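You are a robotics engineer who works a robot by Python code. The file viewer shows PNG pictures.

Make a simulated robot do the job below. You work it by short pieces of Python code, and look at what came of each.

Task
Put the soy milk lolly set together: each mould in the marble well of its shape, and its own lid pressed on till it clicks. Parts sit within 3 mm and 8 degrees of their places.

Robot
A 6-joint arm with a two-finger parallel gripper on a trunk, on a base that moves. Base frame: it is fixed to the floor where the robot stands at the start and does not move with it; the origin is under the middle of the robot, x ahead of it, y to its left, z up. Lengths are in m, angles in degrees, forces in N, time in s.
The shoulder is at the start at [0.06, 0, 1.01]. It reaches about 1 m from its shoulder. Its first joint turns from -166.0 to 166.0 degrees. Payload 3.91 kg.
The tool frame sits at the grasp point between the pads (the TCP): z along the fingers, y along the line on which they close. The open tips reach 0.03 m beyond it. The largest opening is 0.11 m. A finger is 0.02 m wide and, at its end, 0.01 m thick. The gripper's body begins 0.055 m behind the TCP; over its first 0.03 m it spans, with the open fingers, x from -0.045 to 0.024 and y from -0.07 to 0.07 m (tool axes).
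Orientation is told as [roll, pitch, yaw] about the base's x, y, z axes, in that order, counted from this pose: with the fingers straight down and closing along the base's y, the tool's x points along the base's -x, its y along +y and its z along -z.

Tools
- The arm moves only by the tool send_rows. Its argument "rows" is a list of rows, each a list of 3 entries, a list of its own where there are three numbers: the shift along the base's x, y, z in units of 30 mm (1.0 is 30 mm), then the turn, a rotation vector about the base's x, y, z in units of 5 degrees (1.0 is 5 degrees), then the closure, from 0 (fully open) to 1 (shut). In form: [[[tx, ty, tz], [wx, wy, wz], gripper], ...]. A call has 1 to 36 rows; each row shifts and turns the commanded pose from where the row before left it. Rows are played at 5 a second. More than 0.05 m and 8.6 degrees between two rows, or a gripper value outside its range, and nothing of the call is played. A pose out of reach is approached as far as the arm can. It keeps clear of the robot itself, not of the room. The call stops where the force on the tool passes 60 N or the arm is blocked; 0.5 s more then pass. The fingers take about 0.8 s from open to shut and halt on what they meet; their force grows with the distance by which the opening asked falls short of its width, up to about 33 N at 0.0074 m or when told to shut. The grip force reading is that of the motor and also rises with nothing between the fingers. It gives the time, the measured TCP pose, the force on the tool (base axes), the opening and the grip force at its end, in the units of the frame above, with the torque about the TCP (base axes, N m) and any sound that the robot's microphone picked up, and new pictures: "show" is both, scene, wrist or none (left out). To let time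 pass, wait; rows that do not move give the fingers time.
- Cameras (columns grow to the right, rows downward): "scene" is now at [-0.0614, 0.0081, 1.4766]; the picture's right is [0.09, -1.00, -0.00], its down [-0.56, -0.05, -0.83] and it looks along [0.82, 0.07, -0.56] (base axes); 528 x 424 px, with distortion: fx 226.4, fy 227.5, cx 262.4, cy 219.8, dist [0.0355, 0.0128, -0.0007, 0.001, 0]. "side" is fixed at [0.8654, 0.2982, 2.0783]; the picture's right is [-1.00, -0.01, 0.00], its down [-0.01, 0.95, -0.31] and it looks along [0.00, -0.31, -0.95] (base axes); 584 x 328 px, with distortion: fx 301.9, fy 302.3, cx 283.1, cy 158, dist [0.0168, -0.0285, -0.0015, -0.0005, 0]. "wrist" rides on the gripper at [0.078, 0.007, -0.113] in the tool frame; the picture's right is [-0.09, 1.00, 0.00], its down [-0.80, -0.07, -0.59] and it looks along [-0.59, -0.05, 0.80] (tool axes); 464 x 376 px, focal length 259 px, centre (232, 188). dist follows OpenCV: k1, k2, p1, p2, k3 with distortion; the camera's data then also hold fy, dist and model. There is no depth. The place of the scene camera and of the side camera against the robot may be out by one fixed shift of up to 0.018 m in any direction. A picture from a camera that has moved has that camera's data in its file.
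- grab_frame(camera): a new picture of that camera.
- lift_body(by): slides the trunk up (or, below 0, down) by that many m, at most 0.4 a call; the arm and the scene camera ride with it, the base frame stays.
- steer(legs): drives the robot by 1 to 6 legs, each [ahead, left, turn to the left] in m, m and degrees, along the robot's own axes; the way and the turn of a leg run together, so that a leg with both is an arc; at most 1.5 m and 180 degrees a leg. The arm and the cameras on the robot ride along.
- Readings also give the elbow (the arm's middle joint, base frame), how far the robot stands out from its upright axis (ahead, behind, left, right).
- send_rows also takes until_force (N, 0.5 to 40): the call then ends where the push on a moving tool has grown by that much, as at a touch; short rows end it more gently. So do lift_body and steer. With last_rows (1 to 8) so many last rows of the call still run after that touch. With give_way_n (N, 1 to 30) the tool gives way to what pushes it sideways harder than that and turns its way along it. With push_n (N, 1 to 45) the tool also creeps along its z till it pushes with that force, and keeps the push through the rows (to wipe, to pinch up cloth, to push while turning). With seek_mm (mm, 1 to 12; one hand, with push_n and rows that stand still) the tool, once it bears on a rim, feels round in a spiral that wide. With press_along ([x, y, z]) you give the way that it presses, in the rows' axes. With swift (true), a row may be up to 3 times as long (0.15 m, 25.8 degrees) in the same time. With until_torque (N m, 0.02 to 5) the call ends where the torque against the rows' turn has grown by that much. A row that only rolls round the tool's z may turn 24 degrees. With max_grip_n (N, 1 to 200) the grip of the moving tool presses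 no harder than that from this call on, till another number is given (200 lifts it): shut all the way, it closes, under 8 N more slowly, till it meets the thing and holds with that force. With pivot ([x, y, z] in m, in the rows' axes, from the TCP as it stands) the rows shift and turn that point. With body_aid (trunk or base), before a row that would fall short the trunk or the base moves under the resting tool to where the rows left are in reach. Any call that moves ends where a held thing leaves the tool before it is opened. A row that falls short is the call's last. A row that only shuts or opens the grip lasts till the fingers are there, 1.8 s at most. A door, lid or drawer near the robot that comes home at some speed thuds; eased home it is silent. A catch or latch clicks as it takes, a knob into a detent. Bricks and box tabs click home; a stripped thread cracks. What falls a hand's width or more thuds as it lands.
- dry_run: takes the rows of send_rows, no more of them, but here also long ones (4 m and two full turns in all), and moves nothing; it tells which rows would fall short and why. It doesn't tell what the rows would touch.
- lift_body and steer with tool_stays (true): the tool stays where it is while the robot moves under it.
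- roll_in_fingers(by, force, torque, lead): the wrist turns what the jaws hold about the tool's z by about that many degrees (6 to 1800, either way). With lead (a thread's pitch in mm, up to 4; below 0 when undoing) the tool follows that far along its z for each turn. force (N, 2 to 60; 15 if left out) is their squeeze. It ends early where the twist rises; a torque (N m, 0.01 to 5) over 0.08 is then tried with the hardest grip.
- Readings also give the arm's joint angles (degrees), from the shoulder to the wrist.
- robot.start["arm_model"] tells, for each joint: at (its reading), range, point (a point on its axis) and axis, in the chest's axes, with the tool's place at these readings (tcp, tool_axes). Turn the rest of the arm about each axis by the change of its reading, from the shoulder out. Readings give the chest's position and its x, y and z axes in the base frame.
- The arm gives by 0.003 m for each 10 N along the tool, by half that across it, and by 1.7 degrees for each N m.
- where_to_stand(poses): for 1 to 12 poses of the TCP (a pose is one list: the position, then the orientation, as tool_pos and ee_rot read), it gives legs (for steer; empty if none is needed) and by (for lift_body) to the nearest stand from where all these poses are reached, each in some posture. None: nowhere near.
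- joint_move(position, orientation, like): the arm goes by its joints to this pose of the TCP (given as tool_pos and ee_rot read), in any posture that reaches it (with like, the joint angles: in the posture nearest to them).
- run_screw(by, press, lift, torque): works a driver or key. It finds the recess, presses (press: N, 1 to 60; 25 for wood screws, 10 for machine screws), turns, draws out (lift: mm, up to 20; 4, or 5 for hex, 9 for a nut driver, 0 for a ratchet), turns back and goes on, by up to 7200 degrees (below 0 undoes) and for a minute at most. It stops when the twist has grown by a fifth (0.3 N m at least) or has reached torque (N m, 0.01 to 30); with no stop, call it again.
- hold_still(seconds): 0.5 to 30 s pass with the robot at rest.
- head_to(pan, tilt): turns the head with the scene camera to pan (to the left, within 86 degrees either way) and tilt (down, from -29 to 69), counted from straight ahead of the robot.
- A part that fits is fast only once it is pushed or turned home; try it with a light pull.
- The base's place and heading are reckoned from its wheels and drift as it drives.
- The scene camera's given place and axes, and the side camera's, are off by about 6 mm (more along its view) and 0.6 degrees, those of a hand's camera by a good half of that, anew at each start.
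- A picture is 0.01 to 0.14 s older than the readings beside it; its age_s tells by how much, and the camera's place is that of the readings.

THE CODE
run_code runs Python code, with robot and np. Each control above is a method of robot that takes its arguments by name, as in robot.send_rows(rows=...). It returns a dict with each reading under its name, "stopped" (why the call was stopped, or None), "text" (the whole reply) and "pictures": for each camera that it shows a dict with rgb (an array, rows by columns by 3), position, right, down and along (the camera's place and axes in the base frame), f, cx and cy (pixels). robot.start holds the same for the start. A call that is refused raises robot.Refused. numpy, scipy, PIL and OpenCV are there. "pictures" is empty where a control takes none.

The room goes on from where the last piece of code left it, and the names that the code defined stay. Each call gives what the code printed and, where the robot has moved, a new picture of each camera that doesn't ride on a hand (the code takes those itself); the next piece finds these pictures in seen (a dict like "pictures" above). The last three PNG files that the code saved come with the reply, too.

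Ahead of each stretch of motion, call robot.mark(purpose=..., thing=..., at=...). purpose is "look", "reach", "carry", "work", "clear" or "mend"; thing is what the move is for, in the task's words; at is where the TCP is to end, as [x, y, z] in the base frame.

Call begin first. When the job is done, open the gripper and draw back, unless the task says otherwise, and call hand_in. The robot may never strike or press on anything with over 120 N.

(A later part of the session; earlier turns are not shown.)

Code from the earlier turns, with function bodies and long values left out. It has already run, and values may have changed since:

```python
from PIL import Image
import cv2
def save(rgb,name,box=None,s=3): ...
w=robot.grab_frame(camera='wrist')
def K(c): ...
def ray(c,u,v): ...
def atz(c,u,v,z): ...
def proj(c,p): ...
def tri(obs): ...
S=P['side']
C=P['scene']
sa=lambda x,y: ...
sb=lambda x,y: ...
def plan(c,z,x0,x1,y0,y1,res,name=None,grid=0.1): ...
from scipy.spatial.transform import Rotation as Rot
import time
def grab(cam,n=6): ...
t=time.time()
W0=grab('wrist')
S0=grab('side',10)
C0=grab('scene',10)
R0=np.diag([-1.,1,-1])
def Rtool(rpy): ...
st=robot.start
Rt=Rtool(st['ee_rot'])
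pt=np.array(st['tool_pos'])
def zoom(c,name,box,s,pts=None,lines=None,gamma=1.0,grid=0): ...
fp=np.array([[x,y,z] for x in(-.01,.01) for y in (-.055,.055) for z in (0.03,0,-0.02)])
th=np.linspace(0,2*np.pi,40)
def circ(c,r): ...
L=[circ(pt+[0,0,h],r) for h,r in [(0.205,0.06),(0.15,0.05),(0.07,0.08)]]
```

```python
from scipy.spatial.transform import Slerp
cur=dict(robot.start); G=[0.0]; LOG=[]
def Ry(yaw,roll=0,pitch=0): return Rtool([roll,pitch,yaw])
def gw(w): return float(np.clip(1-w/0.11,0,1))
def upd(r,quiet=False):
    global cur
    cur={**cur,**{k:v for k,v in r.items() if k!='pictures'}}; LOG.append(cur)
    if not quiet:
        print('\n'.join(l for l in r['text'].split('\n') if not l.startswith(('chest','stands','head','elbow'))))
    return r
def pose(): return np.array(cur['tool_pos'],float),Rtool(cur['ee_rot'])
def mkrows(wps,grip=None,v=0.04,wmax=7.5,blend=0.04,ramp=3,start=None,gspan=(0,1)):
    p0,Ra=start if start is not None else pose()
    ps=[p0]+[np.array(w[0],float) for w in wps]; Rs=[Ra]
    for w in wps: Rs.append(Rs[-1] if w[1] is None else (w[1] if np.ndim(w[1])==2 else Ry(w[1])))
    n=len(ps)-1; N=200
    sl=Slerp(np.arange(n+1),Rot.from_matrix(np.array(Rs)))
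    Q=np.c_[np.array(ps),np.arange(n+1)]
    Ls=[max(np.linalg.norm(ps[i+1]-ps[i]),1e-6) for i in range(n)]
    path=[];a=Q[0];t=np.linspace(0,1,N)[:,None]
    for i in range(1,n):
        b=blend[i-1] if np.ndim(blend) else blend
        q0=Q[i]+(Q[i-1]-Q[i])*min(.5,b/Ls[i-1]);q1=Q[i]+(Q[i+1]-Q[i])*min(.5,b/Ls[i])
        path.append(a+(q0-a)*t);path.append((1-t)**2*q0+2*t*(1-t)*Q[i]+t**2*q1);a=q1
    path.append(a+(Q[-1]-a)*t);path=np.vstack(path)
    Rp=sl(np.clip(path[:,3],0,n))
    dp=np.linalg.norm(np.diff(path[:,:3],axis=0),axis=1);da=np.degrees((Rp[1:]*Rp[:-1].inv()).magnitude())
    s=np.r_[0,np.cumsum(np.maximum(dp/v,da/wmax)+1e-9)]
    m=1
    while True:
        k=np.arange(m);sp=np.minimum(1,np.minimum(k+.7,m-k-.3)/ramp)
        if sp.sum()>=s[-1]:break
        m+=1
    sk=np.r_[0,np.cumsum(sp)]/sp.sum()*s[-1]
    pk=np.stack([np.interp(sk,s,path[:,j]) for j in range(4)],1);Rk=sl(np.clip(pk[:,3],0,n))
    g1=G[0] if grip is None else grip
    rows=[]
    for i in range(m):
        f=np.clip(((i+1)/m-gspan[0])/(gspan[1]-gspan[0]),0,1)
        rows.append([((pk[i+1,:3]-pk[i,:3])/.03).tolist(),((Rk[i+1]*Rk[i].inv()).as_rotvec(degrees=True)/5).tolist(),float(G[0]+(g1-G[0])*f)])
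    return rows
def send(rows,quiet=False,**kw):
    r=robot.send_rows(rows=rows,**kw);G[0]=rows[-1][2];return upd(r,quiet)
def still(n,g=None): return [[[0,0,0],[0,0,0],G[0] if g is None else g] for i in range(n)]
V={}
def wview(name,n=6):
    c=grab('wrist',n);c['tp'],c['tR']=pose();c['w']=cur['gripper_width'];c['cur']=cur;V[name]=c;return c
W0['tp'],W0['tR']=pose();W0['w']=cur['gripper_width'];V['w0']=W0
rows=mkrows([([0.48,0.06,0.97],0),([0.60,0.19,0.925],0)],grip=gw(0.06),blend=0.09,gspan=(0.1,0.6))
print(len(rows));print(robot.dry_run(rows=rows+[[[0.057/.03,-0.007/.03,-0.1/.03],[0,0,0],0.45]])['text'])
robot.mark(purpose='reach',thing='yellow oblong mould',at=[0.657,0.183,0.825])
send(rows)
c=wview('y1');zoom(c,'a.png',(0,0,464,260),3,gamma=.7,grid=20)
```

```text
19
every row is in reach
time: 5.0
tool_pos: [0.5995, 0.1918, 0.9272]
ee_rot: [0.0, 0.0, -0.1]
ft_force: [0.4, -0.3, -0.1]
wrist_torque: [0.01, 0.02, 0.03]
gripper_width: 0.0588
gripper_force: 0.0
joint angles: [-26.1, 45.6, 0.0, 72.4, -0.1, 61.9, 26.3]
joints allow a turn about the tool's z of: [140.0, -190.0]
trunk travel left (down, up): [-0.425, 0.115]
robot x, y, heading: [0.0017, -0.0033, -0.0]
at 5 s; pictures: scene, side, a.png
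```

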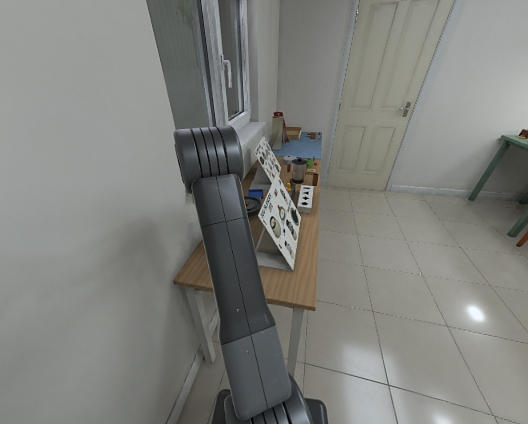

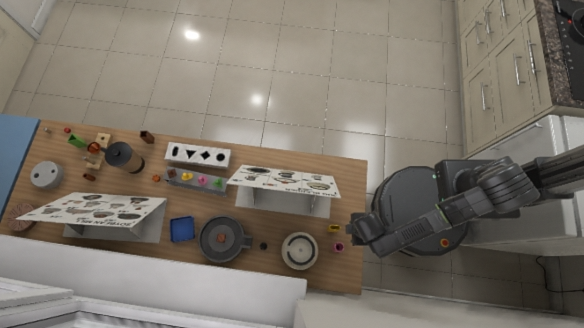

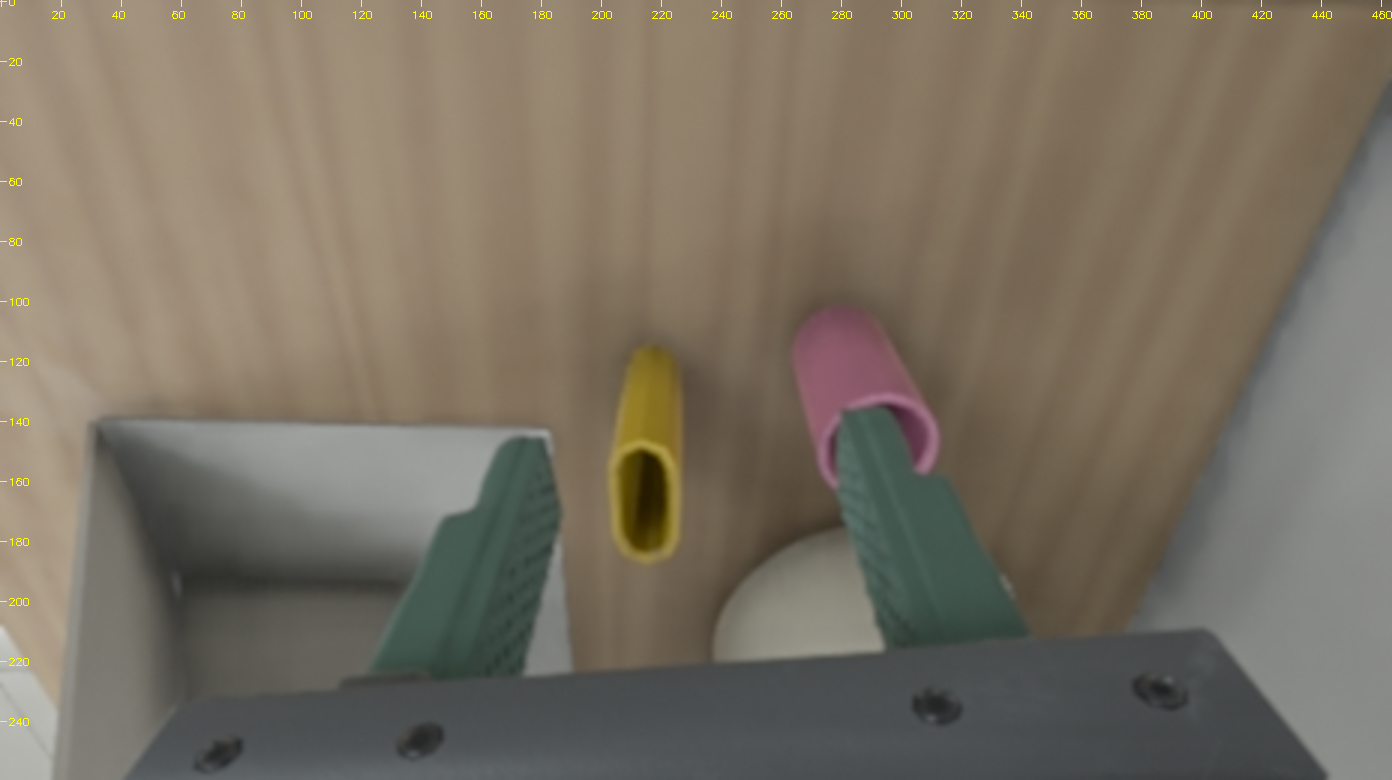

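```python
def camtool(c):
    Rt,pt=c['tR'],c['tp']; return Rt.T@(c['position']-pt),Rt.T@c['right'],Rt.T@c['down'],Rt.T@c['along']
print(camtool(c)); print(cur)
zoom(c,'a.png',(170,95,330,200),9,gamma=.7,grid=10)
plan(c,0.825,0.58,0.74,0.15,0.30,0.0002,'b.png',0.02);
```

```text
(array([ 0.0787,  0.0076, -0.1139]), array([-0.0898,  0.996 ,  0.002 ]), array([-0.7996, -0.0708, -0.5962]), array([-0.5937, -0.0553,  0.8028]))
{'stopped': None, 'text': "time: 5.0\ntool_pos: [0.5995, 0.1918, 0.9272]\nee_rot: [0.0, 0.0, -0.1]\nft_force: [0.4, -0.3, -0.1]\nwrist_torque: [0.01, 0.02, 0.03]\ngripper_width: 0.0588\ngripper_force: 0.0\njoint angles: [-26.1, 45.6, 0.0, 72.4, -0.1, 61.9, 26.3]\nelbow: [0.3064, 0.1184, 1.3475]\njoints allow a turn about the tool's z of: [140.0, -190.0]\ntrunk travel left (down, up): [-0.425, 0.115]\nrobot x, y, heading: [0.0017, -0.0033, -0.0]\nstands out: [0.647, 0.28, 0.302, 0.28]\nchest position: [0.002, 0.0014, 1.0099]\nchest axes: [[1.0, 0.0, -0.0013], [0.0, 1.0, -0.0008], [0.0013, 0.0008, 1.0]]\nhead pan, tilt: [5.1, 34.1]", 'time': 5.0, 'tool_pos': [0.5995, 0.1918, 0.9272], 'ee_rot': [0.0, 0.0, -0.1], 'ft_force': [0.4, -0.3, -0.1], 'wrist_torque': [0.01, 0.02, 0.03], 'gripper_width': 0.0588, 'gripper_force': 0.0, 'joint angles': [-26.1, 45.6, 0.0, 72.4, -0.1, 61.9, 26.3], 'elbow': [0.3064, 0.1184, 1.3475], 'trunk travel left (down, up)': [-0.425, 0.115], 'robot x, y, heading': [0.0017, -0.0033, -0.0], 'stands out': [0.647, 0.28, 0.302, 0.28], 'chest position': [0.002, 0.0014, 1.0099], 'chest axes': [[1.0, 0.0, -0.0013], [0.0, 1.0, -0.0008], [0.0013, 0.0008, 1.0]], 'head pan, tilt': [5.1, 34.1], 'pictures': {'scene': {'position': array([-0.0614,  0.0081,  1.4766]), 'right': array([ 0.0884, -0.9961, -0.0011]), 'down': array([-0.5584, -0.0487, -0.8281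]), 'along': array([ 0.8248,  0.0738, -0.5605]), 'f': 226.4, 'cx': 262.4, 'cy': 219.8, 'fy': 227.5, 'dist': array([ 0.0355,  0.0128, -0.0007,  0.001 ,  0.    ]), 'model': 'radial', 'age_s': 0.045, 'rgb': array([[[156, 159, 157],
        [158, 161, 158],
        [158, 160, 157],
        ...,
        [161, 164, 162],
        [161, 163, 161],
        [159, 164, 160]],

       [[157, 159, 157],
        [157, 159, 157],
        [159, 161, 158],
        ...,
        [160, 163, 162],
        [160, 163, 161],
        [160, 164, 161]],

       [[158, 160, 158],
        [157, 160, 157],
        [157, 160, 157],
        ...,
        [160, 163, 161],
        [161, 164, 162],
        [161, 164, 163]],

       ...,

       [[137, 139, 138],
        [136, 138, 137],
        [136, 138, 137],
        ...,
        [151, 151, 144],
        [151, 151, 144],
        [153, 154, 146]],

       [[135, 138, 135],
        [137, 140, 138],
        [135, 138, 136],
        ...,
        [151, 152, 144],
        [150, 151, 143],
        [152, 152, 145]],

       [[134, 137, 134],
        [136, 140, 137],
        [135, 138, 136],
        ...,
        [151, 151, 143],
        [150, 149, 142],
        [149, 148, 142]]], shape=(424, 528, 3), dtype=uint8)}, 'wrist': {'position': array([ 0.2586, -0.3462,  1.1114]), 'right': array([0.0886, 0.996 , 0.0017]), 'down': array([ 0.8016, -0.0724,  0.5933]), 'along': array([ 0.5911, -0.0512, -0.8049]), 'f': 258.6, 'cx': 232.0, 'cy': 188.0, 'age_s': 0.042, 'rgb': array([[[145, 145, 137],
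        [142, 141, 133],
        [141, 141, 132],
        ...,
        [ 59,  60,  55],
        [ 56,  58,  54],
        [ 55,  57,  54]],

       [[143, 143, 134],
        [142, 142, 133],
        [143, 143, 134],
        ...,
        [ 60,  60,  56],
        [ 58,  59,  56],
        [ 58,  59,  57]],

       [[143, 143, 133],
        [142, 143, 134],
        [142, 143, 134],
        ...,
        [ 59,  60,  56],
        [ 57,  58,  56],
        [ 58,  59,  58]],

       ...,

       [[ 32,  35,  35],
        [ 33,  35,  35],
        [ 34,  36,  35],
        ...,
        [ 31,  32,  34],
        [ 31,  33,  33],
        [ 31,  32,  33]],

       [[ 34,  36,  35],
        [ 34,  36,  36],
        [ 34,  35,  34],
        ...,
        [ 31,  33,  34],
        [ 31,  34,  34],
        [ 31,  33,  34]],

       [[ 34,  35,  34],
        [ 34,  35,  35],
        [ 35,  36,  36],
        ...,
        [ 31,  34,  33],
        [ 30,  33,  33],
        [ 29,  32,  33]]], shape=(376, 464, 3), dtype=uint8)}, 'side': {'position': array([0.8654, 0.2982, 2.0783]), 'right': array([-1.    , -0.0057,  0.    ]), 'down': array([-0.0054,  0.9513, -0.3082]), 'along': array([ 0.0018, -0.3082, -0.9513]), 'f': 301.9, 'cx': 283.1, 'cy': 158.0, 'fy': 302.3, 'dist': array([ 0.0168, -0.0285, -0.0015, -0.0005,  0.    ]), 'model': 'radial', 'age_s': 0.031, 'rgb': array([[[151, 149, 143],
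        [150, 148, 143],
        [150, 148, 141],
        ...,
        [ 90,  85,  78],
        [ 92,  86,  79],
        [ 88,  81,  75]],

       [[151, 149, 143],
        [149, 147, 141],
        [150, 149, 142],
        ...,
        [ 80,  75,  70],
        [ 86,  81,  76],
        [ 86,  82,  76]],

       [[146, 144, 138],
        [148, 147, 140],
        [150, 149, 142],
        ...,
        [ 53,  51,  48],
        [ 60,  58,  54],
        [ 68,  66,  62]],

       ...,

       [[122, 120, 121],
        [120, 118, 119],
        [120, 118, 118],
        ...,
        [125, 121, 114],
        [123, 121, 114],
        [121, 118, 111]],

       [[119, 117, 118],
        [119, 118, 118],
        [119, 117, 118],
        ...,
        [131, 127, 120],
        [129, 125, 118],
        [128, 124, 118]],

       [[122, 119, 120],
        [121, 120, 120],
        [116, 115, 115],
        ...,
        [132, 128, 120],
        [131, 127, 119],
        [130, 126, 119]]], shape=(328, 584, 3), dtype=uint8)}}, 'arm_model': {'at': [43.55, 26.84, 0.0, 91.3, -0.01, 61.87, -43.54], 'range': [[-164.0, 164.0], [-84.0, 118.0], [0.0, 0.0], [2.0, 152.0], [-164.0, 164.0], [-115.0, 115.0], [-172.0, 172.0]], 'point': [[0.0596, 0.0009, -0.1799], [0.0595, 0.0011, 0.0001], [0.1017, -0.0389, 0.1153], [0.1677, -0.1015, 0.4066], [0.2243, -0.1554, 0.3082], [0.336, -0.3514, 0.1931], [0.336, -0.3515, 0.1231]], 'axis': [[0.0005, -0.001, -1.0], [0.6889, 0.7248, -0.0004], [0.0, 0.0, 0.0], [0.6889, 0.7248, -0.0004], [0.6394, -0.608, -0.4706], [0.6889, 0.7249, -0.0006], [0.0003, -0.0011, -1.0]], 'slides': [False, False, False, False, False, False, False], 'tcp': [0.336, -0.3516, -0.0119], 'tool_axes': [[-1.0, 0.0001, -0.0003], [0.0001, 1.0, -0.0011], [0.0003, -0.0011, -1.0]]}, "joints allow a turn about the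 tool's z of": [140.0, -190.0]}
at 5 s; pictures: a.png, b.png
```

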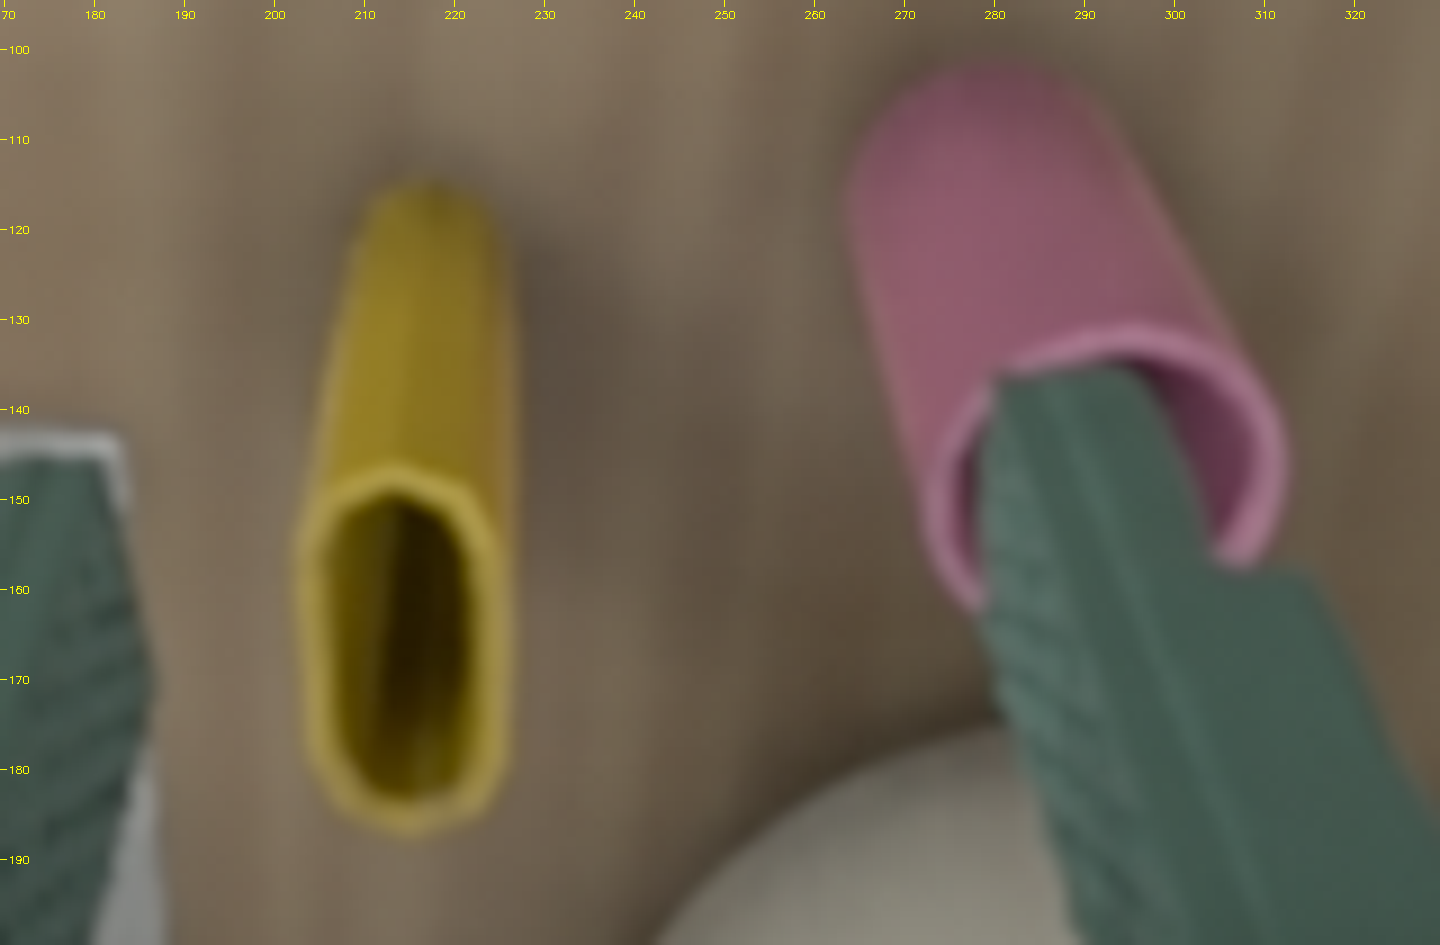

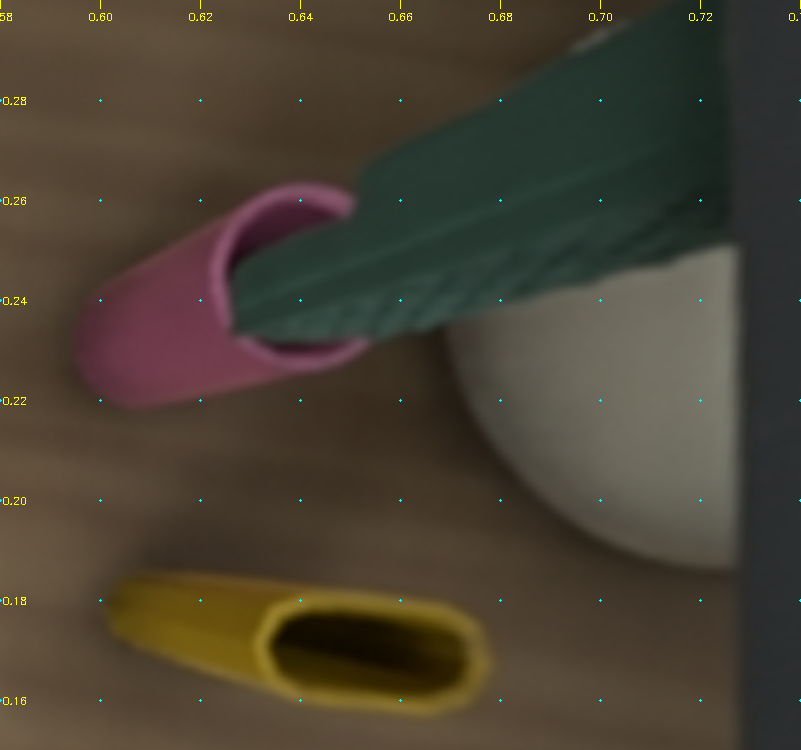

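```python
cur.pop('pictures',None);AM=cur.pop('arm_model')
def fk(r):
    q=np.array(r['joint angles'])-np.array(AM['at']);p=np.array(AM['tcp']);R=np.array(AM['tool_axes']).T
    for i in range(6,-1,-1):
        ax=np.array(AM['axis'][i])
        if not ax.any():continue
        M=Rot.from_rotvec(ax/np.linalg.norm(ax)*np.radians(q[i])).as_matrix();o=np.array(AM['point'][i])
        p=o+M@(p-o);R=M@R
    Cx=np.array(r['chest axes']).T
    return np.array(r['chest position'])+Cx@p,Cx@R
def rpy(R): return Rot.from_matrix(R@R0.T).as_euler('xyz',degrees=True)
def Rcam(c):
    U,_,Vt=np.linalg.svd(np.array([c['right'],c['down'],c['along']]).T);return U@Vt
def info(c):
    p,R=fk(c['cur']);print('tp',c['tp'],rpy(c['tR']),'fk',p,rpy(R),'\n  cam/tool',camtool(c)[0],Rot.from_matrix(c['tR'].T@Rcam(c)).as_rotvec(degrees=True),'cam/fk',R.T@(c['position']-p),Rot.from_matrix(R.T@Rcam(c)).as_rotvec(degrees=True))
W0['cur']=robot.start
rows=mkrows([([0.625,0.180,0.885],-2),([0.6545,0.1700,0.872],-4)],grip=gw(0.05),v=0.025,blend=0.03)
send(rows)
c=wview('y2')
for k in V: info(V[k])
zoom(c,'a.png',(100,40,400,240),4.5,gamma=.7,grid=20)
plan(c,0.825,0.58,0.74,0.13,0.28,0.0002,'b.png',0.02);
```

```text
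time: 6.5
tool_pos: [0.654, 0.1694, 0.8713]
ee_rot: [-0.3, 0.1, -3.7]
ft_force: [-0.4, 0.6, 0.3]
wrist_torque: [0.01, 0.02, 0.03]
gripper_width: 0.0502
gripper_force: 0.1
joint angles: [-22.0, 55.1, 0.0, 64.1, -0.2, 60.9, 26.0]
joints allow a turn about the tool's z of: [140.0, -190.0]
trunk travel left (down, up): [-0.425, 0.115]
robot x, y, heading: [0.0017, -0.0033, -0.0]
tp [ 0.3368 -0.3537  0.9953] [0.1 0.  0. ] fk [ 0.337  -0.3524  0.9984] [-0.0062 -0.0019 -0.0004] 
  cam/tool [ 0.0782  0.0077 -0.1161] [-27.5424 -30.1031  91.5466] cam/fk [ 0.0784  0.0061 -0.113 ] [-27.6207 -30.0191  91.5815]
tp [0.5995 0.1918 0.9272] [ 0.   0.  -0.1] fk [0.5995 0.1932 0.9278] [-0.1385 -0.0897 -0.1531] 
  cam/tool [ 0.0787  0.0076 -0.1139] [-27.5807 -30.3696  91.5333] cam/fk [ 0.0785  0.0059 -0.1135] [-27.6216 -30.1776  91.5434]
tp [0.654  0.1694 0.8713] [-0.3  0.1 -3.7] fk [0.6554 0.1713 0.8719] [-0.3088  0.0685 -3.903 ] 
  cam/tool [ 0.079   0.0074 -0.1139] [-27.4977 -30.1033  91.5999] cam/fk [ 0.0802  0.0052 -0.1133] [-27.5188 -30.01    91.4136]
at 7 s; pictures: scene, side, a.png, b.png
```

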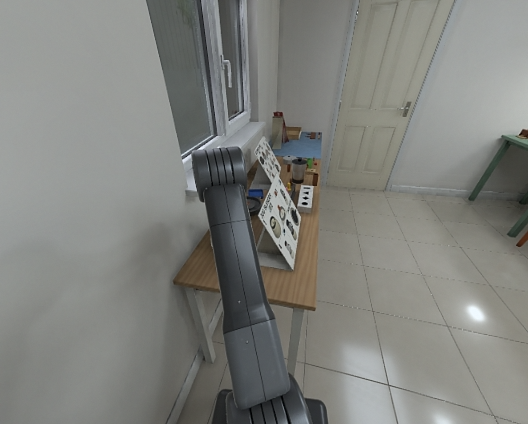

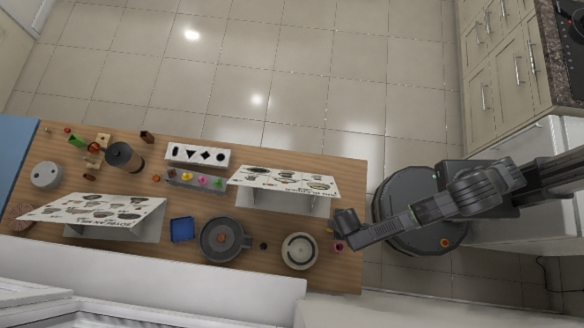

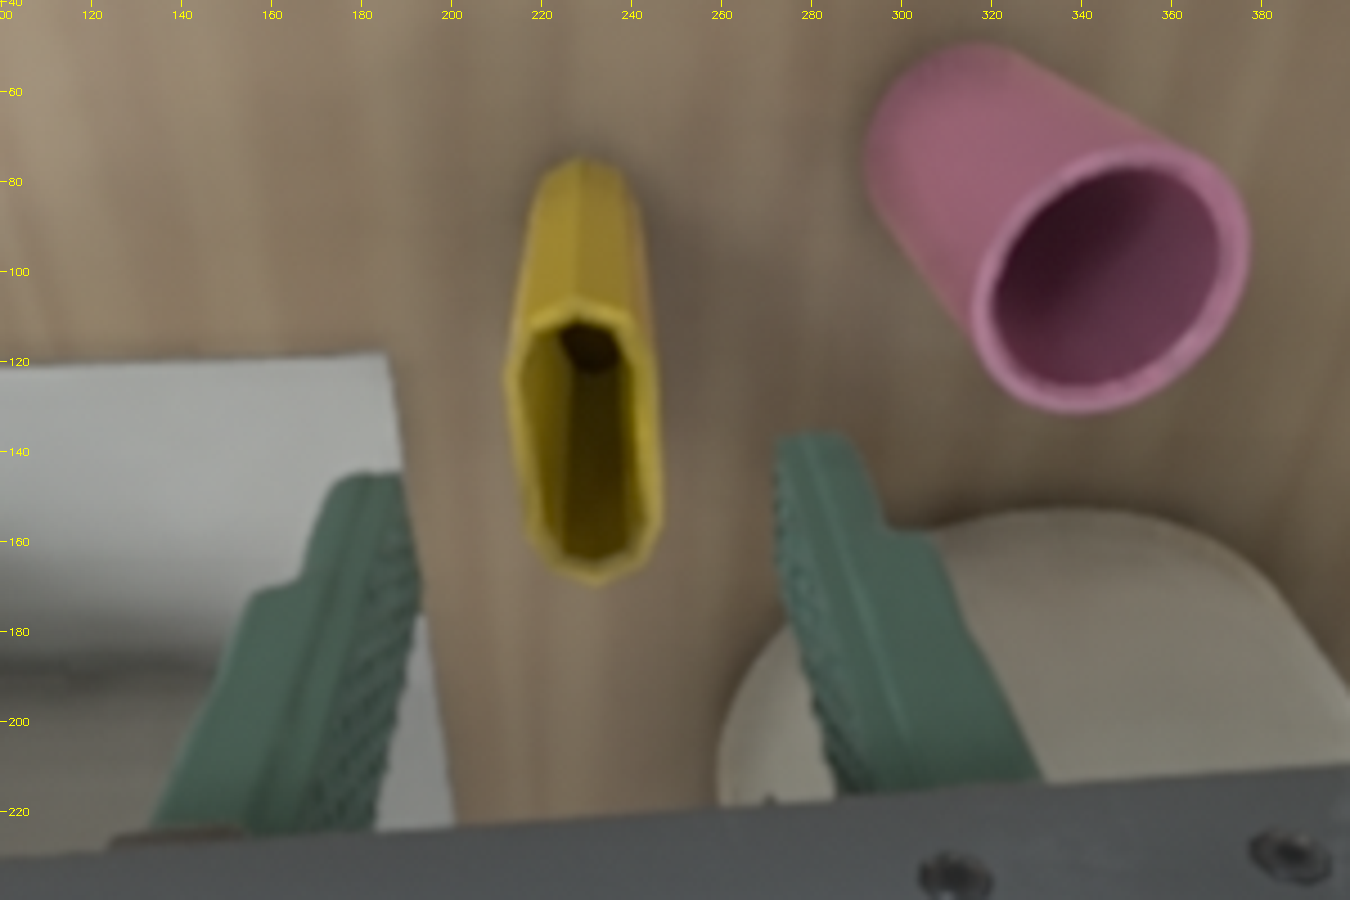

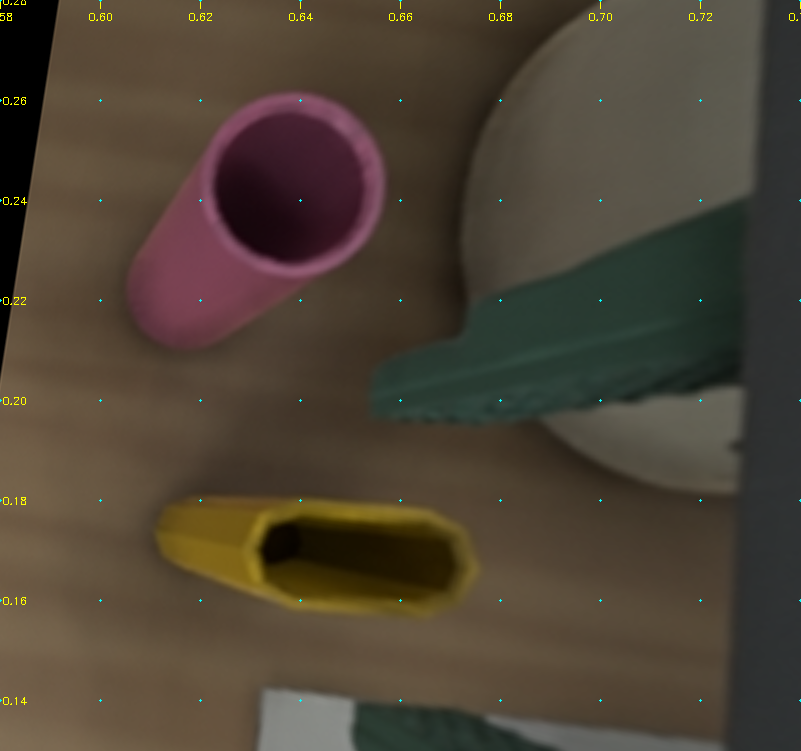

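```python
from scipy.optimize import least_squares
from scipy.ndimage import map_coordinates, gaussian_filter1d
def pj(c,X):
    q=(np.atleast_2d(X)-c['position'])@np.array([c['right'],c['down'],c['along']]).T
    return q[:,:2]/q[:,2:]*c['f']+[c['cx'],c['cy']]
def gmask(c):
    im=c['rgbf'];r,g,b=im[...,0],im[...,1],im[...,2]
    m=((g>r*1.18)&(b>r*1.02)&(g>b*1.03)&(g<b*1.4)&(g>25)).astype(np.uint8)
    m[:125]=0
    m=cv2.morphologyEx(m,cv2.MORPH_OPEN,np.ones((5,5),np.uint8))
    m=cv2.dilate(m,np.ones((7,7),np.uint8))
    cv2.fillPoly(m,[np.array([[58,229],[404,205],[463,275],[463,375],[0,375],[0,300]])],1)
    return m>0
def shape(kind,a,b=0,off=0):
    if kind=='round':
        t=np.arange(48)*2*np.pi/48;return (a+off)*np.c_[np.cos(t),np.sin(t)]
    if kind=='slot':
        t=np.radians([-90,-45,0,45,90]);h=np.c_[b+a*np.cos(t),a*np.sin(t)];Pn=np.r_[h,-h]
    if kind=='square': Pn=a*np.array([[1,-1],[1,1],[-1,1],[-1,-1.]])
    if kind=='tri':
        t=np.radians([0,120,240]);Pn=2*a*np.c_[np.cos(t),np.sin(t)]
    if kind=='rect': Pn=np.array([[a,-b],[a,b],[-a,b],[-a,-b]])
    e=np.roll(Pn,-1,0)-Pn;n=np.c_[e[:,1],-e[:,0]];n/=np.linalg.norm(n,axis=1)[:,None];n0=np.roll(n,1,0)
    return Pn+off*(n+n0)/(1+(n*n0).sum(1))[:,None]
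NS={'round':1,'slot':5,'square':10,'tri':14,'rect':30}
def samp(Pn,k):
    t=(np.linspace(.15,.85,k) if k>1 else np.array([.5]))[None,:,None];e=np.roll(Pn,-1,0)-Pn
    X=(Pn[:,None]+e[:,None]*t).reshape(-1,2);n=np.c_[e[:,1],-e[:,0]];n/=np.linalg.norm(n,axis=1)[:,None]
    return X,np.repeat(n,k,0)
def Rz(a): return Rot.from_euler('z',a,degrees=True).as_matrix()
def ring(kind,a,b,off,p,R,z=0,k=None):
    X,n=samp(shape(kind,a,b,off),k or NS[kind])
    return np.c_[X,np.full(len(X),z)]@R.T+p,np.c_[-n[:,1],n[:,0],np.zeros(len(n))]@R.T,np.c_[n,np.zeros(len(n))]@R.T
def outline(kind,a,b,off,p,R,z=0):
    X=shape(kind,a,b,off);return np.c_[X,np.full(len(X),z)]@R.T+p
def findedges(c,X,T,Nn,wt,rng,thr=2.0):
    uv=pj(c,X);t=pj(c,X+T*1e-4)-uv;n=np.c_[t[:,1],-t[:,0]];n/=np.linalg.norm(n,axis=1)[:,None]
    n*=np.sign(((pj(c,X+Nn*1e-4)-uv)*n).sum(1))[:,None]
    s=np.arange(-rng-1,rng+1.01,.1);tt=np.c_[-n[:,1],n[:,0]]
    if 'mask' not in c:c['mask']=gmask(c)
    prof=0
    for o in(-.7,0,.7):
        q=uv[:,None]+n[:,None]*s[None,:,None]+o*tt[:,None]
        prof=prof+np.stack([map_coordinates(c['rgbf'][...,k],[q[...,1],q[...,0]],order=1,mode='nearest') for k in range(3)],-1)/3
    g=gaussian_filter1d(prof,5,axis=1,order=1)*10
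    g=np.linalg.norm(g,axis=2) if wt is None else g@np.array(wt,float)
    g=g[:,10:-10];ss=s[10:-10];i=g.argmax(1);gm=g.max(1);ii=np.clip(i,1,len(ss)-2);ar=np.arange(len(i))
    den=g[ar,ii-1]-2*g[ar,ii]+g[ar,ii+1];d=ss[ii]+.05*np.clip((g[ar,ii-1]-g[ar,ii+1])/np.minimum(den,-1e-9),-1,1)
    e=uv+n*d[:,None]
    ok=(i>0)&(i<len(ss)-1)&(gm>thr)&(e[:,0]>2)&(e[:,0]<461)&(e[:,1]>2)&(e[:,1]<373)
    ei=np.clip(np.round(e).astype(int),0,[463,375]);ok&=~c['mask'][ei[:,1],ei[:,0]]
    return e,n,ok
def fit(model,x0,sig,rngs=(5,3,2,1.5),pxs=0.5,verbose=True,init=None):
    # model(x)-> list of (cam,(X,T,N),weights,select,bias)
    keys=[k for k in x0 if k in sig];x=dict(x0);sg=np.array([sig[k] for k in keys]);m=np.array([x0[k] for k in keys])
    if init:x.update(init)
    z=(np.array([x[k] for k in keys])-m)/sg
    def tox(z): return {**x0,**dict(zip(keys,m+z*sg))}
    for rng in rngs:
        E=[]
        for c,(X,T,Nn),wt,sel,bias in model(tox(z)):
            e,n,ok=findedges(c,X,T,Nn,wt,rng)
            vv=c['position']-X;face=(vv*Nn).sum(1)/np.linalg.norm(vv,axis=1)
            if isinstance(sel,str): ok&=(face>0.03) if sel=='front' else (face<-0.03)
            elif sel is not None: ok&=sel
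            E.append((e,n,ok))
        def res(z):
            return np.concatenate([((((pj(g[0],g[1][0])-e)*n).sum(1)+g[4])[ok])/pxs for g,(e,n,ok) in zip(model(tox(z)),E)]+[z])
        def rob(z):
            r=res(z);k=len(r)-len(z);a=r[:k];r[:k]=np.sign(a)*np.sqrt(np.log1p(a*a));return r
        s=least_squares(rob,z,diff_step=None,x_scale='jac');z=s.x
    r=res(z)[:-len(z)]*pxs;sd=np.sqrt(np.diag(np.linalg.inv(s.jac.T@s.jac)))*sg;x=tox(z)
    if verbose:
        print('n',len(r),'med|r| %.2f rms %.2f'%(np.median(abs(r)),r.std()),' '.join('%s=%.4f(%.4f)'%(k,x[k],d) for k,d in zip(keys,sd)))
    return x,E
def adj(c,x,pre):
    d=dict(c);M=Rot.from_rotvec([x.get(pre+k,0) for k in('rx','ry','rz')],degrees=True).as_matrix()
    if 'mask' not in c:c['mask']=gmask(c)
    d['mask']=c['mask'];d['position']=c['position']+[x.get(pre+k,0) for k in('dx','dy','dz')]
    for k in('right','down','along'):d[k]=M@c[k]
    return d
def camp(pre,sp=0.0006,sr=0.15):
    return {pre+k:0. for k in('dx','dy','dz','rx','ry','rz')},{**{pre+k:sp for k in('dx','dy','dz')},**{pre+k:sr for k in('rx','ry','rz')}}
def show(model,x,E,c,name,box,s,gamma=.7):
    im=zoom(c,None,box,s,gamma=gamma,grid=20);f=lambda q:((np.array(q)-np.array(box[:2])+.5)*s-.5)
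    for g,(e,n,ok) in zip(model(x),E):
        if g[0]['rgbf'] is not c['rgbf']:continue
        for q,o in zip(pj(g[0],g[1][0]),ok):
            if abs(q).max()<2000:cv2.circle(im,tuple((f(q)*16).astype(int).tolist()),20,(0,255,255) if o else (0,0,255),-1,cv2.LINE_AA,4)
        for q in e[ok]:cv2.circle(im,tuple((f(q)*16).astype(int).tolist()),14,(255,0,0),-1,cv2.LINE_AA,4)
    Image.fromarray(im).save(name)
LUM=np.array([.4,.4,.2]);YEL=np.array([-.3,-.3,1.]);PNK=np.array([-.8,1,-.6])
def mould(c,kind,a,b,wall,H,p,R,col,bias=0):
    return [(c,ring(kind,a,b,-wall,p,R),LUM,None,-bias),(c,ring(kind,a,b,0,p,R),-LUM,None,bias),(c,ring(kind,a,b,0,p,R,-H),col,'front',0)]
def m1(x):
    o=[]
    for k in('y1','y2'):
        c=adj(V[k],x,k)
        o+=mould(c,'slot',x['ya'],x['yb'],x['wall'],x['H'],np.array([x['yx'],x['yy'],x['z']]),Rz(x['yaw']),YEL,x['bias'])
        o+=mould(c,'round',x['pa'],0,x['wall'],x['H'],np.array([x['px'],x['py'],x['z']]),np.eye(3),PNK,x['bias'])
    return o
a,b=camp('y1',0.001,0.2)
x,E=fit(m1,dict(ya=.011,yb=.0127,wall=.003,H=.09,yx=.653,yy=.1685,z=.825,yaw=-4,pa=.0185,px=.6395,py=.2435,bias=0,**a),dict(ya=.002,yb=.002,wall=.001,H=.01,yx=.01,yy=.01,z=.015,yaw=5,pa=.002,px=.01,py=.01,bias=.3,**b),rngs=(3,2,1.5,1.5))
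show(m1,x,E,V['y2'],'a.png',(190,40,390,180),7);show(m1,x,E,V['y1'],'b.png',(180,90,330,200),7)
```

```text
n 385 med|r| 0.21 rms 0.37 ya=0.0104(0.0002) yb=0.0126(0.0002) wall=0.0018(0.0002) H=0.0827(0.0012) yx=0.6522(0.0010) yy=0.1682(0.0002) z=0.8241(0.0021) yaw=-3.5671(0.2618) pa=0.0180(0.0003) px=0.6387(0.0008) py=0.2434(0.0008) bias=0.8201(0.1151) y1dx=-0.0006(0.0008) y1dy=-0.0018(0.0005) y1dz=0.0001(0.0008) y1rx=0.1478(0.0925) y1ry=0.3480(0.1110) y1rz=0.0485(0.1072)
at 7 s; pictures: a.png, b.png
```

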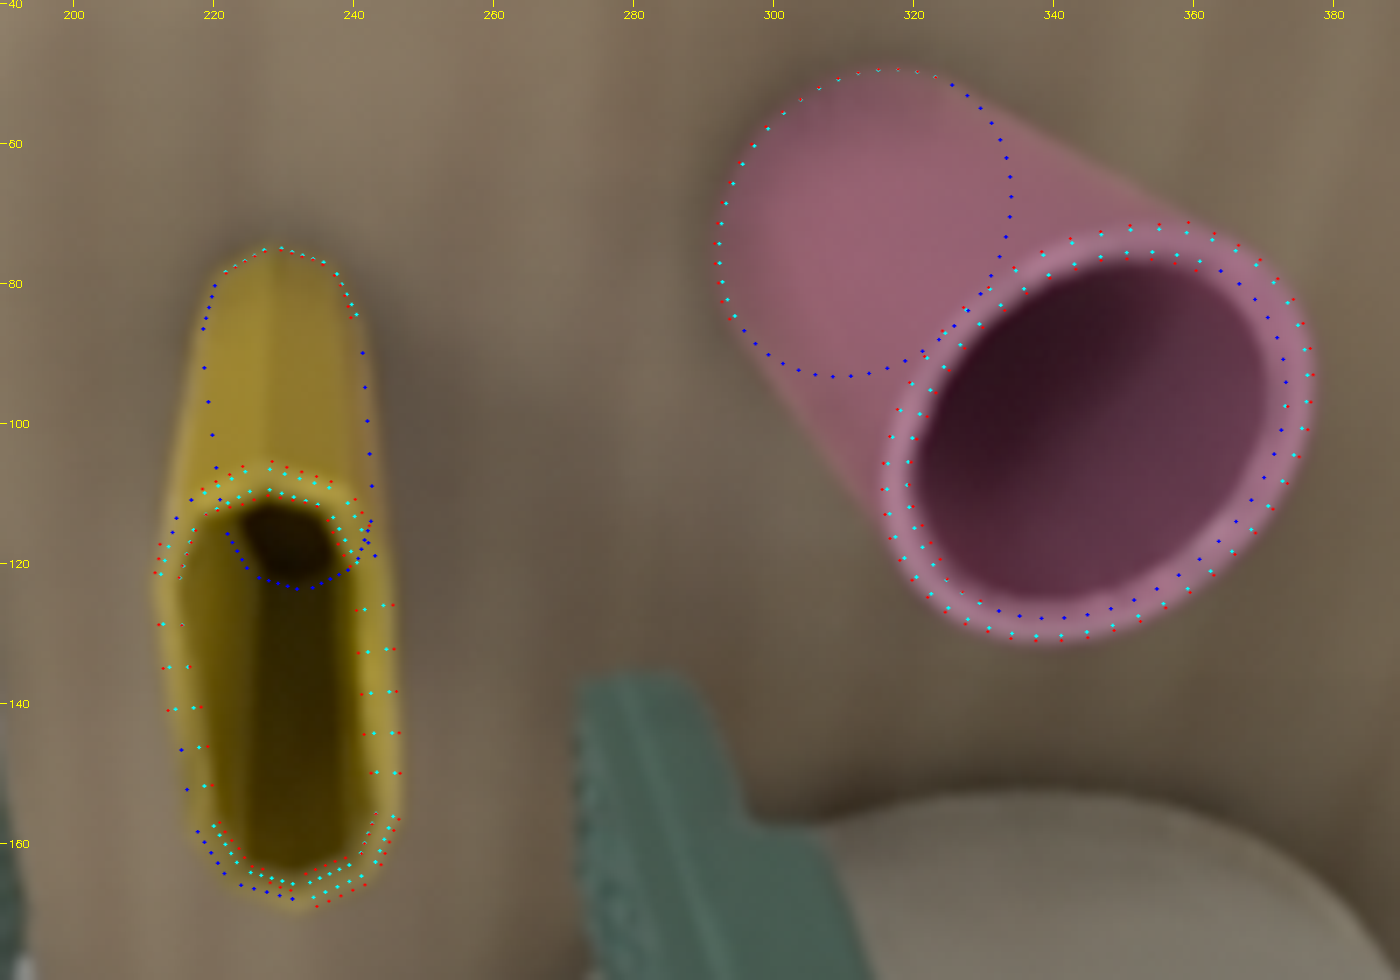

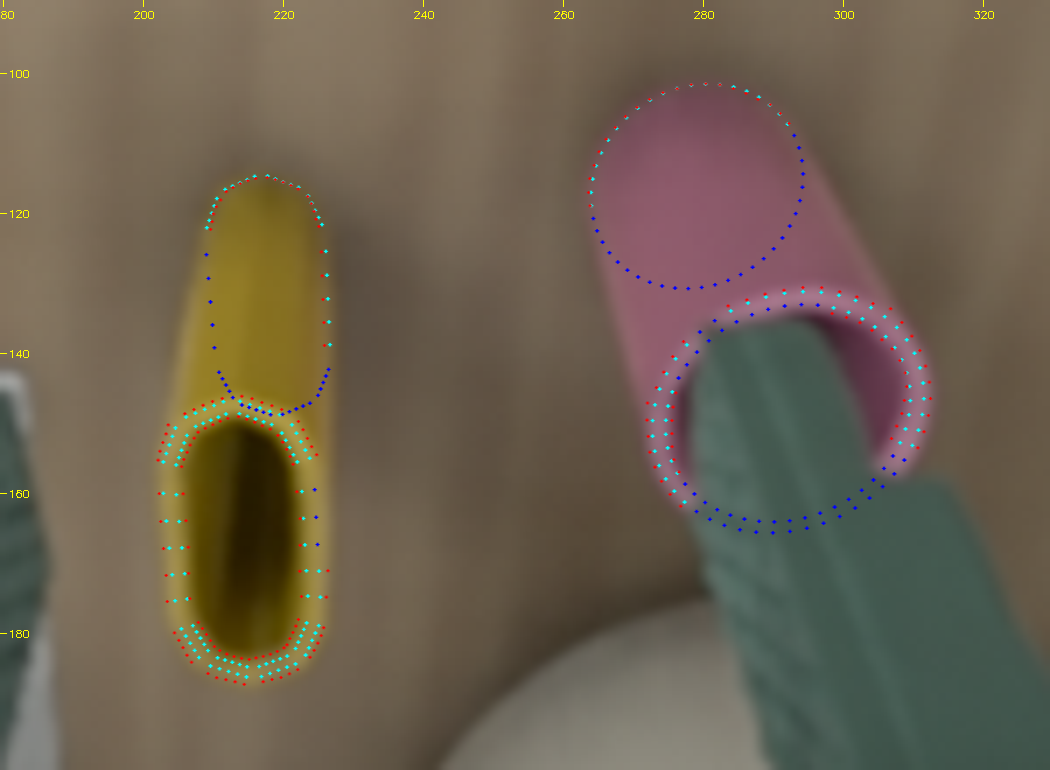

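```python
robot.mark(purpose='reach',thing='yellow oblong mould',at=[0.652,0.168,0.829])
p,R=pose()
send(mkrows([([0.6522,0.1683,0.829],Rtool([-0.1,0.05,-3.6]))],v=0.02,ramp=2))
c=wview('y3');info(c)
zoom(c,'a.png',(140,40,440,240),4.5,gamma=.7,grid=20,lines=[pj(c,outline('slot',x['ya'],x['yb'],0,np.array([x['yx'],x['yy'],x['z']]),Rz(x['yaw']),z)) for z in(0,-x['H'])])
```

```text
time: 7.7
tool_pos: [0.6521, 0.1681, 0.8288]
ee_rot: [-0.3, 0.0, -3.7]
ft_force: [-0.2, -0.1, -0.5]
wrist_torque: [-0.02, 0.01, 0.01]
gripper_width: 0.0502
gripper_force: 0.0
joint angles: [-22.0, 58.5, 0.0, 65.4, -0.3, 56.3, 26.0]
joints allow a turn about the tool's z of: [140.0, -190.0]
trunk travel left (down, up): [-0.425, 0.115]
robot x, y, heading: [0.0017, -0.0033, -0.0]
tp [0.6521 0.1681 0.8288] [-0.3  0.  -3.7] fk [0.653  0.1699 0.8292] [-0.42    0.1318 -3.8336] 
  cam/tool [ 0.079   0.0081 -0.1146] [-27.5336 -30.0388  91.6564] cam/fk [ 0.0801  0.0058 -0.114 ] [-27.7585 -30.0039  91.5468]
at 8 s; pictures: scene, side, a.png
```

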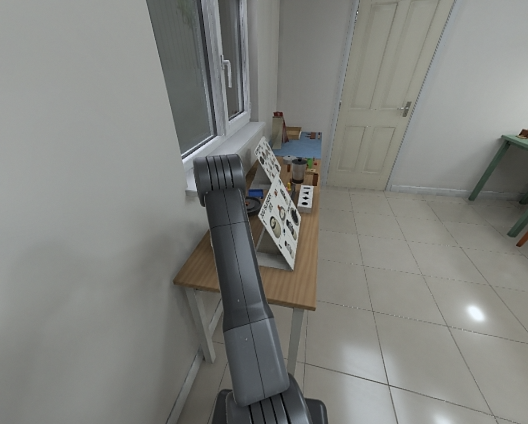

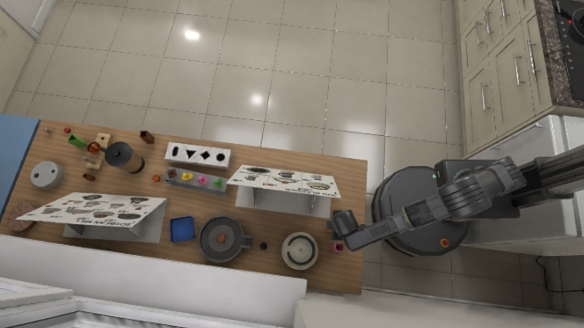

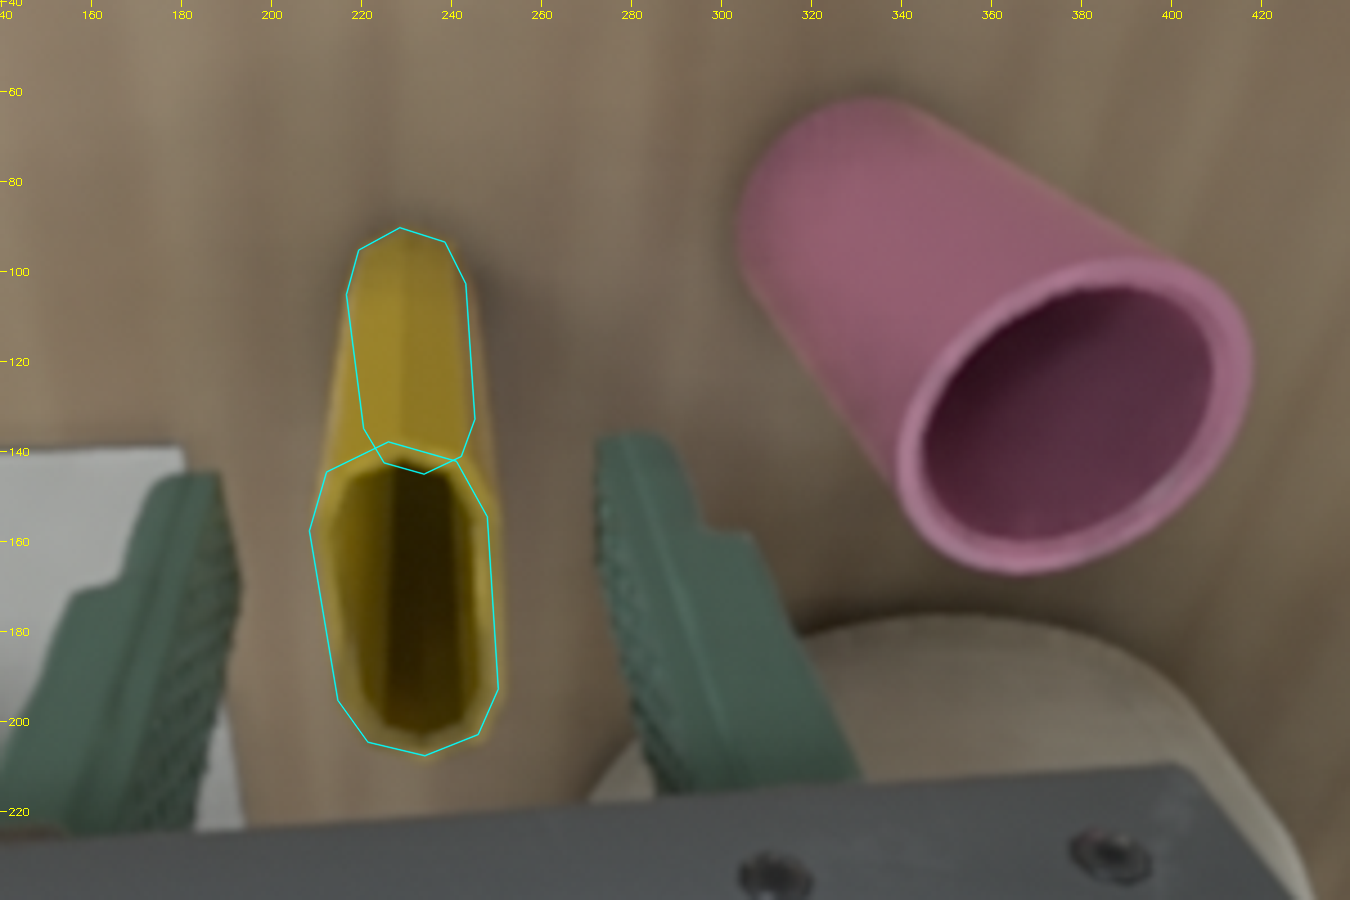

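```python
send(still(1,1.0),max_grip_n=25)
c=wview('y4');info(c)
zoom(c,'a.png',(140,40,440,240),4.5,gamma=.7,grid=20,lines=[pj(c,outline('slot',x['ya'],x['yb'],0,np.array([x['yx'],x['yy'],x['z']]),Rz(x['yaw']),z)) for z in(0,-x['H'])])
Cs=grab('scene',4);Ss=grab('side',4)
zoom(Cs,'b.png',(150,100,528,424),3.5,grid=20)
zoom(Ss,'c.png',(340,0,584,328),3.5,grid=20)
```

```text
time: 9.3
tool_pos: [0.6517, 0.1679, 0.8286]
ee_rot: [0.1, 0.0, -4.0]
ft_force: [0.2, -0.3, 0.3]
mean force: [0.05, 0.12, -0.1]
wrist_torque: [-0.01, 0.0, 0.03]
gripper_width: 0.0215
gripper_force: 22.9
joint angles: [-21.9, 58.4, 0.0, 65.6, 0.1, 55.9, 25.7]
joints allow a turn about the tool's z of: [140.0, -190.0]
trunk travel left (down, up): [-0.425, 0.115]
robot x, y, heading: [0.0017, -0.0033, -0.0]
tp [0.6517 0.1679 0.8286] [ 0.1  0.  -4. ] fk [0.6527 0.17   0.829 ] [ 0.01    0.001  -3.8561] 
  cam/tool [ 0.0787  0.008  -0.1147] [-27.5735 -30.0668  91.3825] cam/fk [ 0.0796  0.0059 -0.1143] [-27.6141 -30.0431  91.5495]
at 9 s; pictures: scene, side, a.png, b.png, c.png
```

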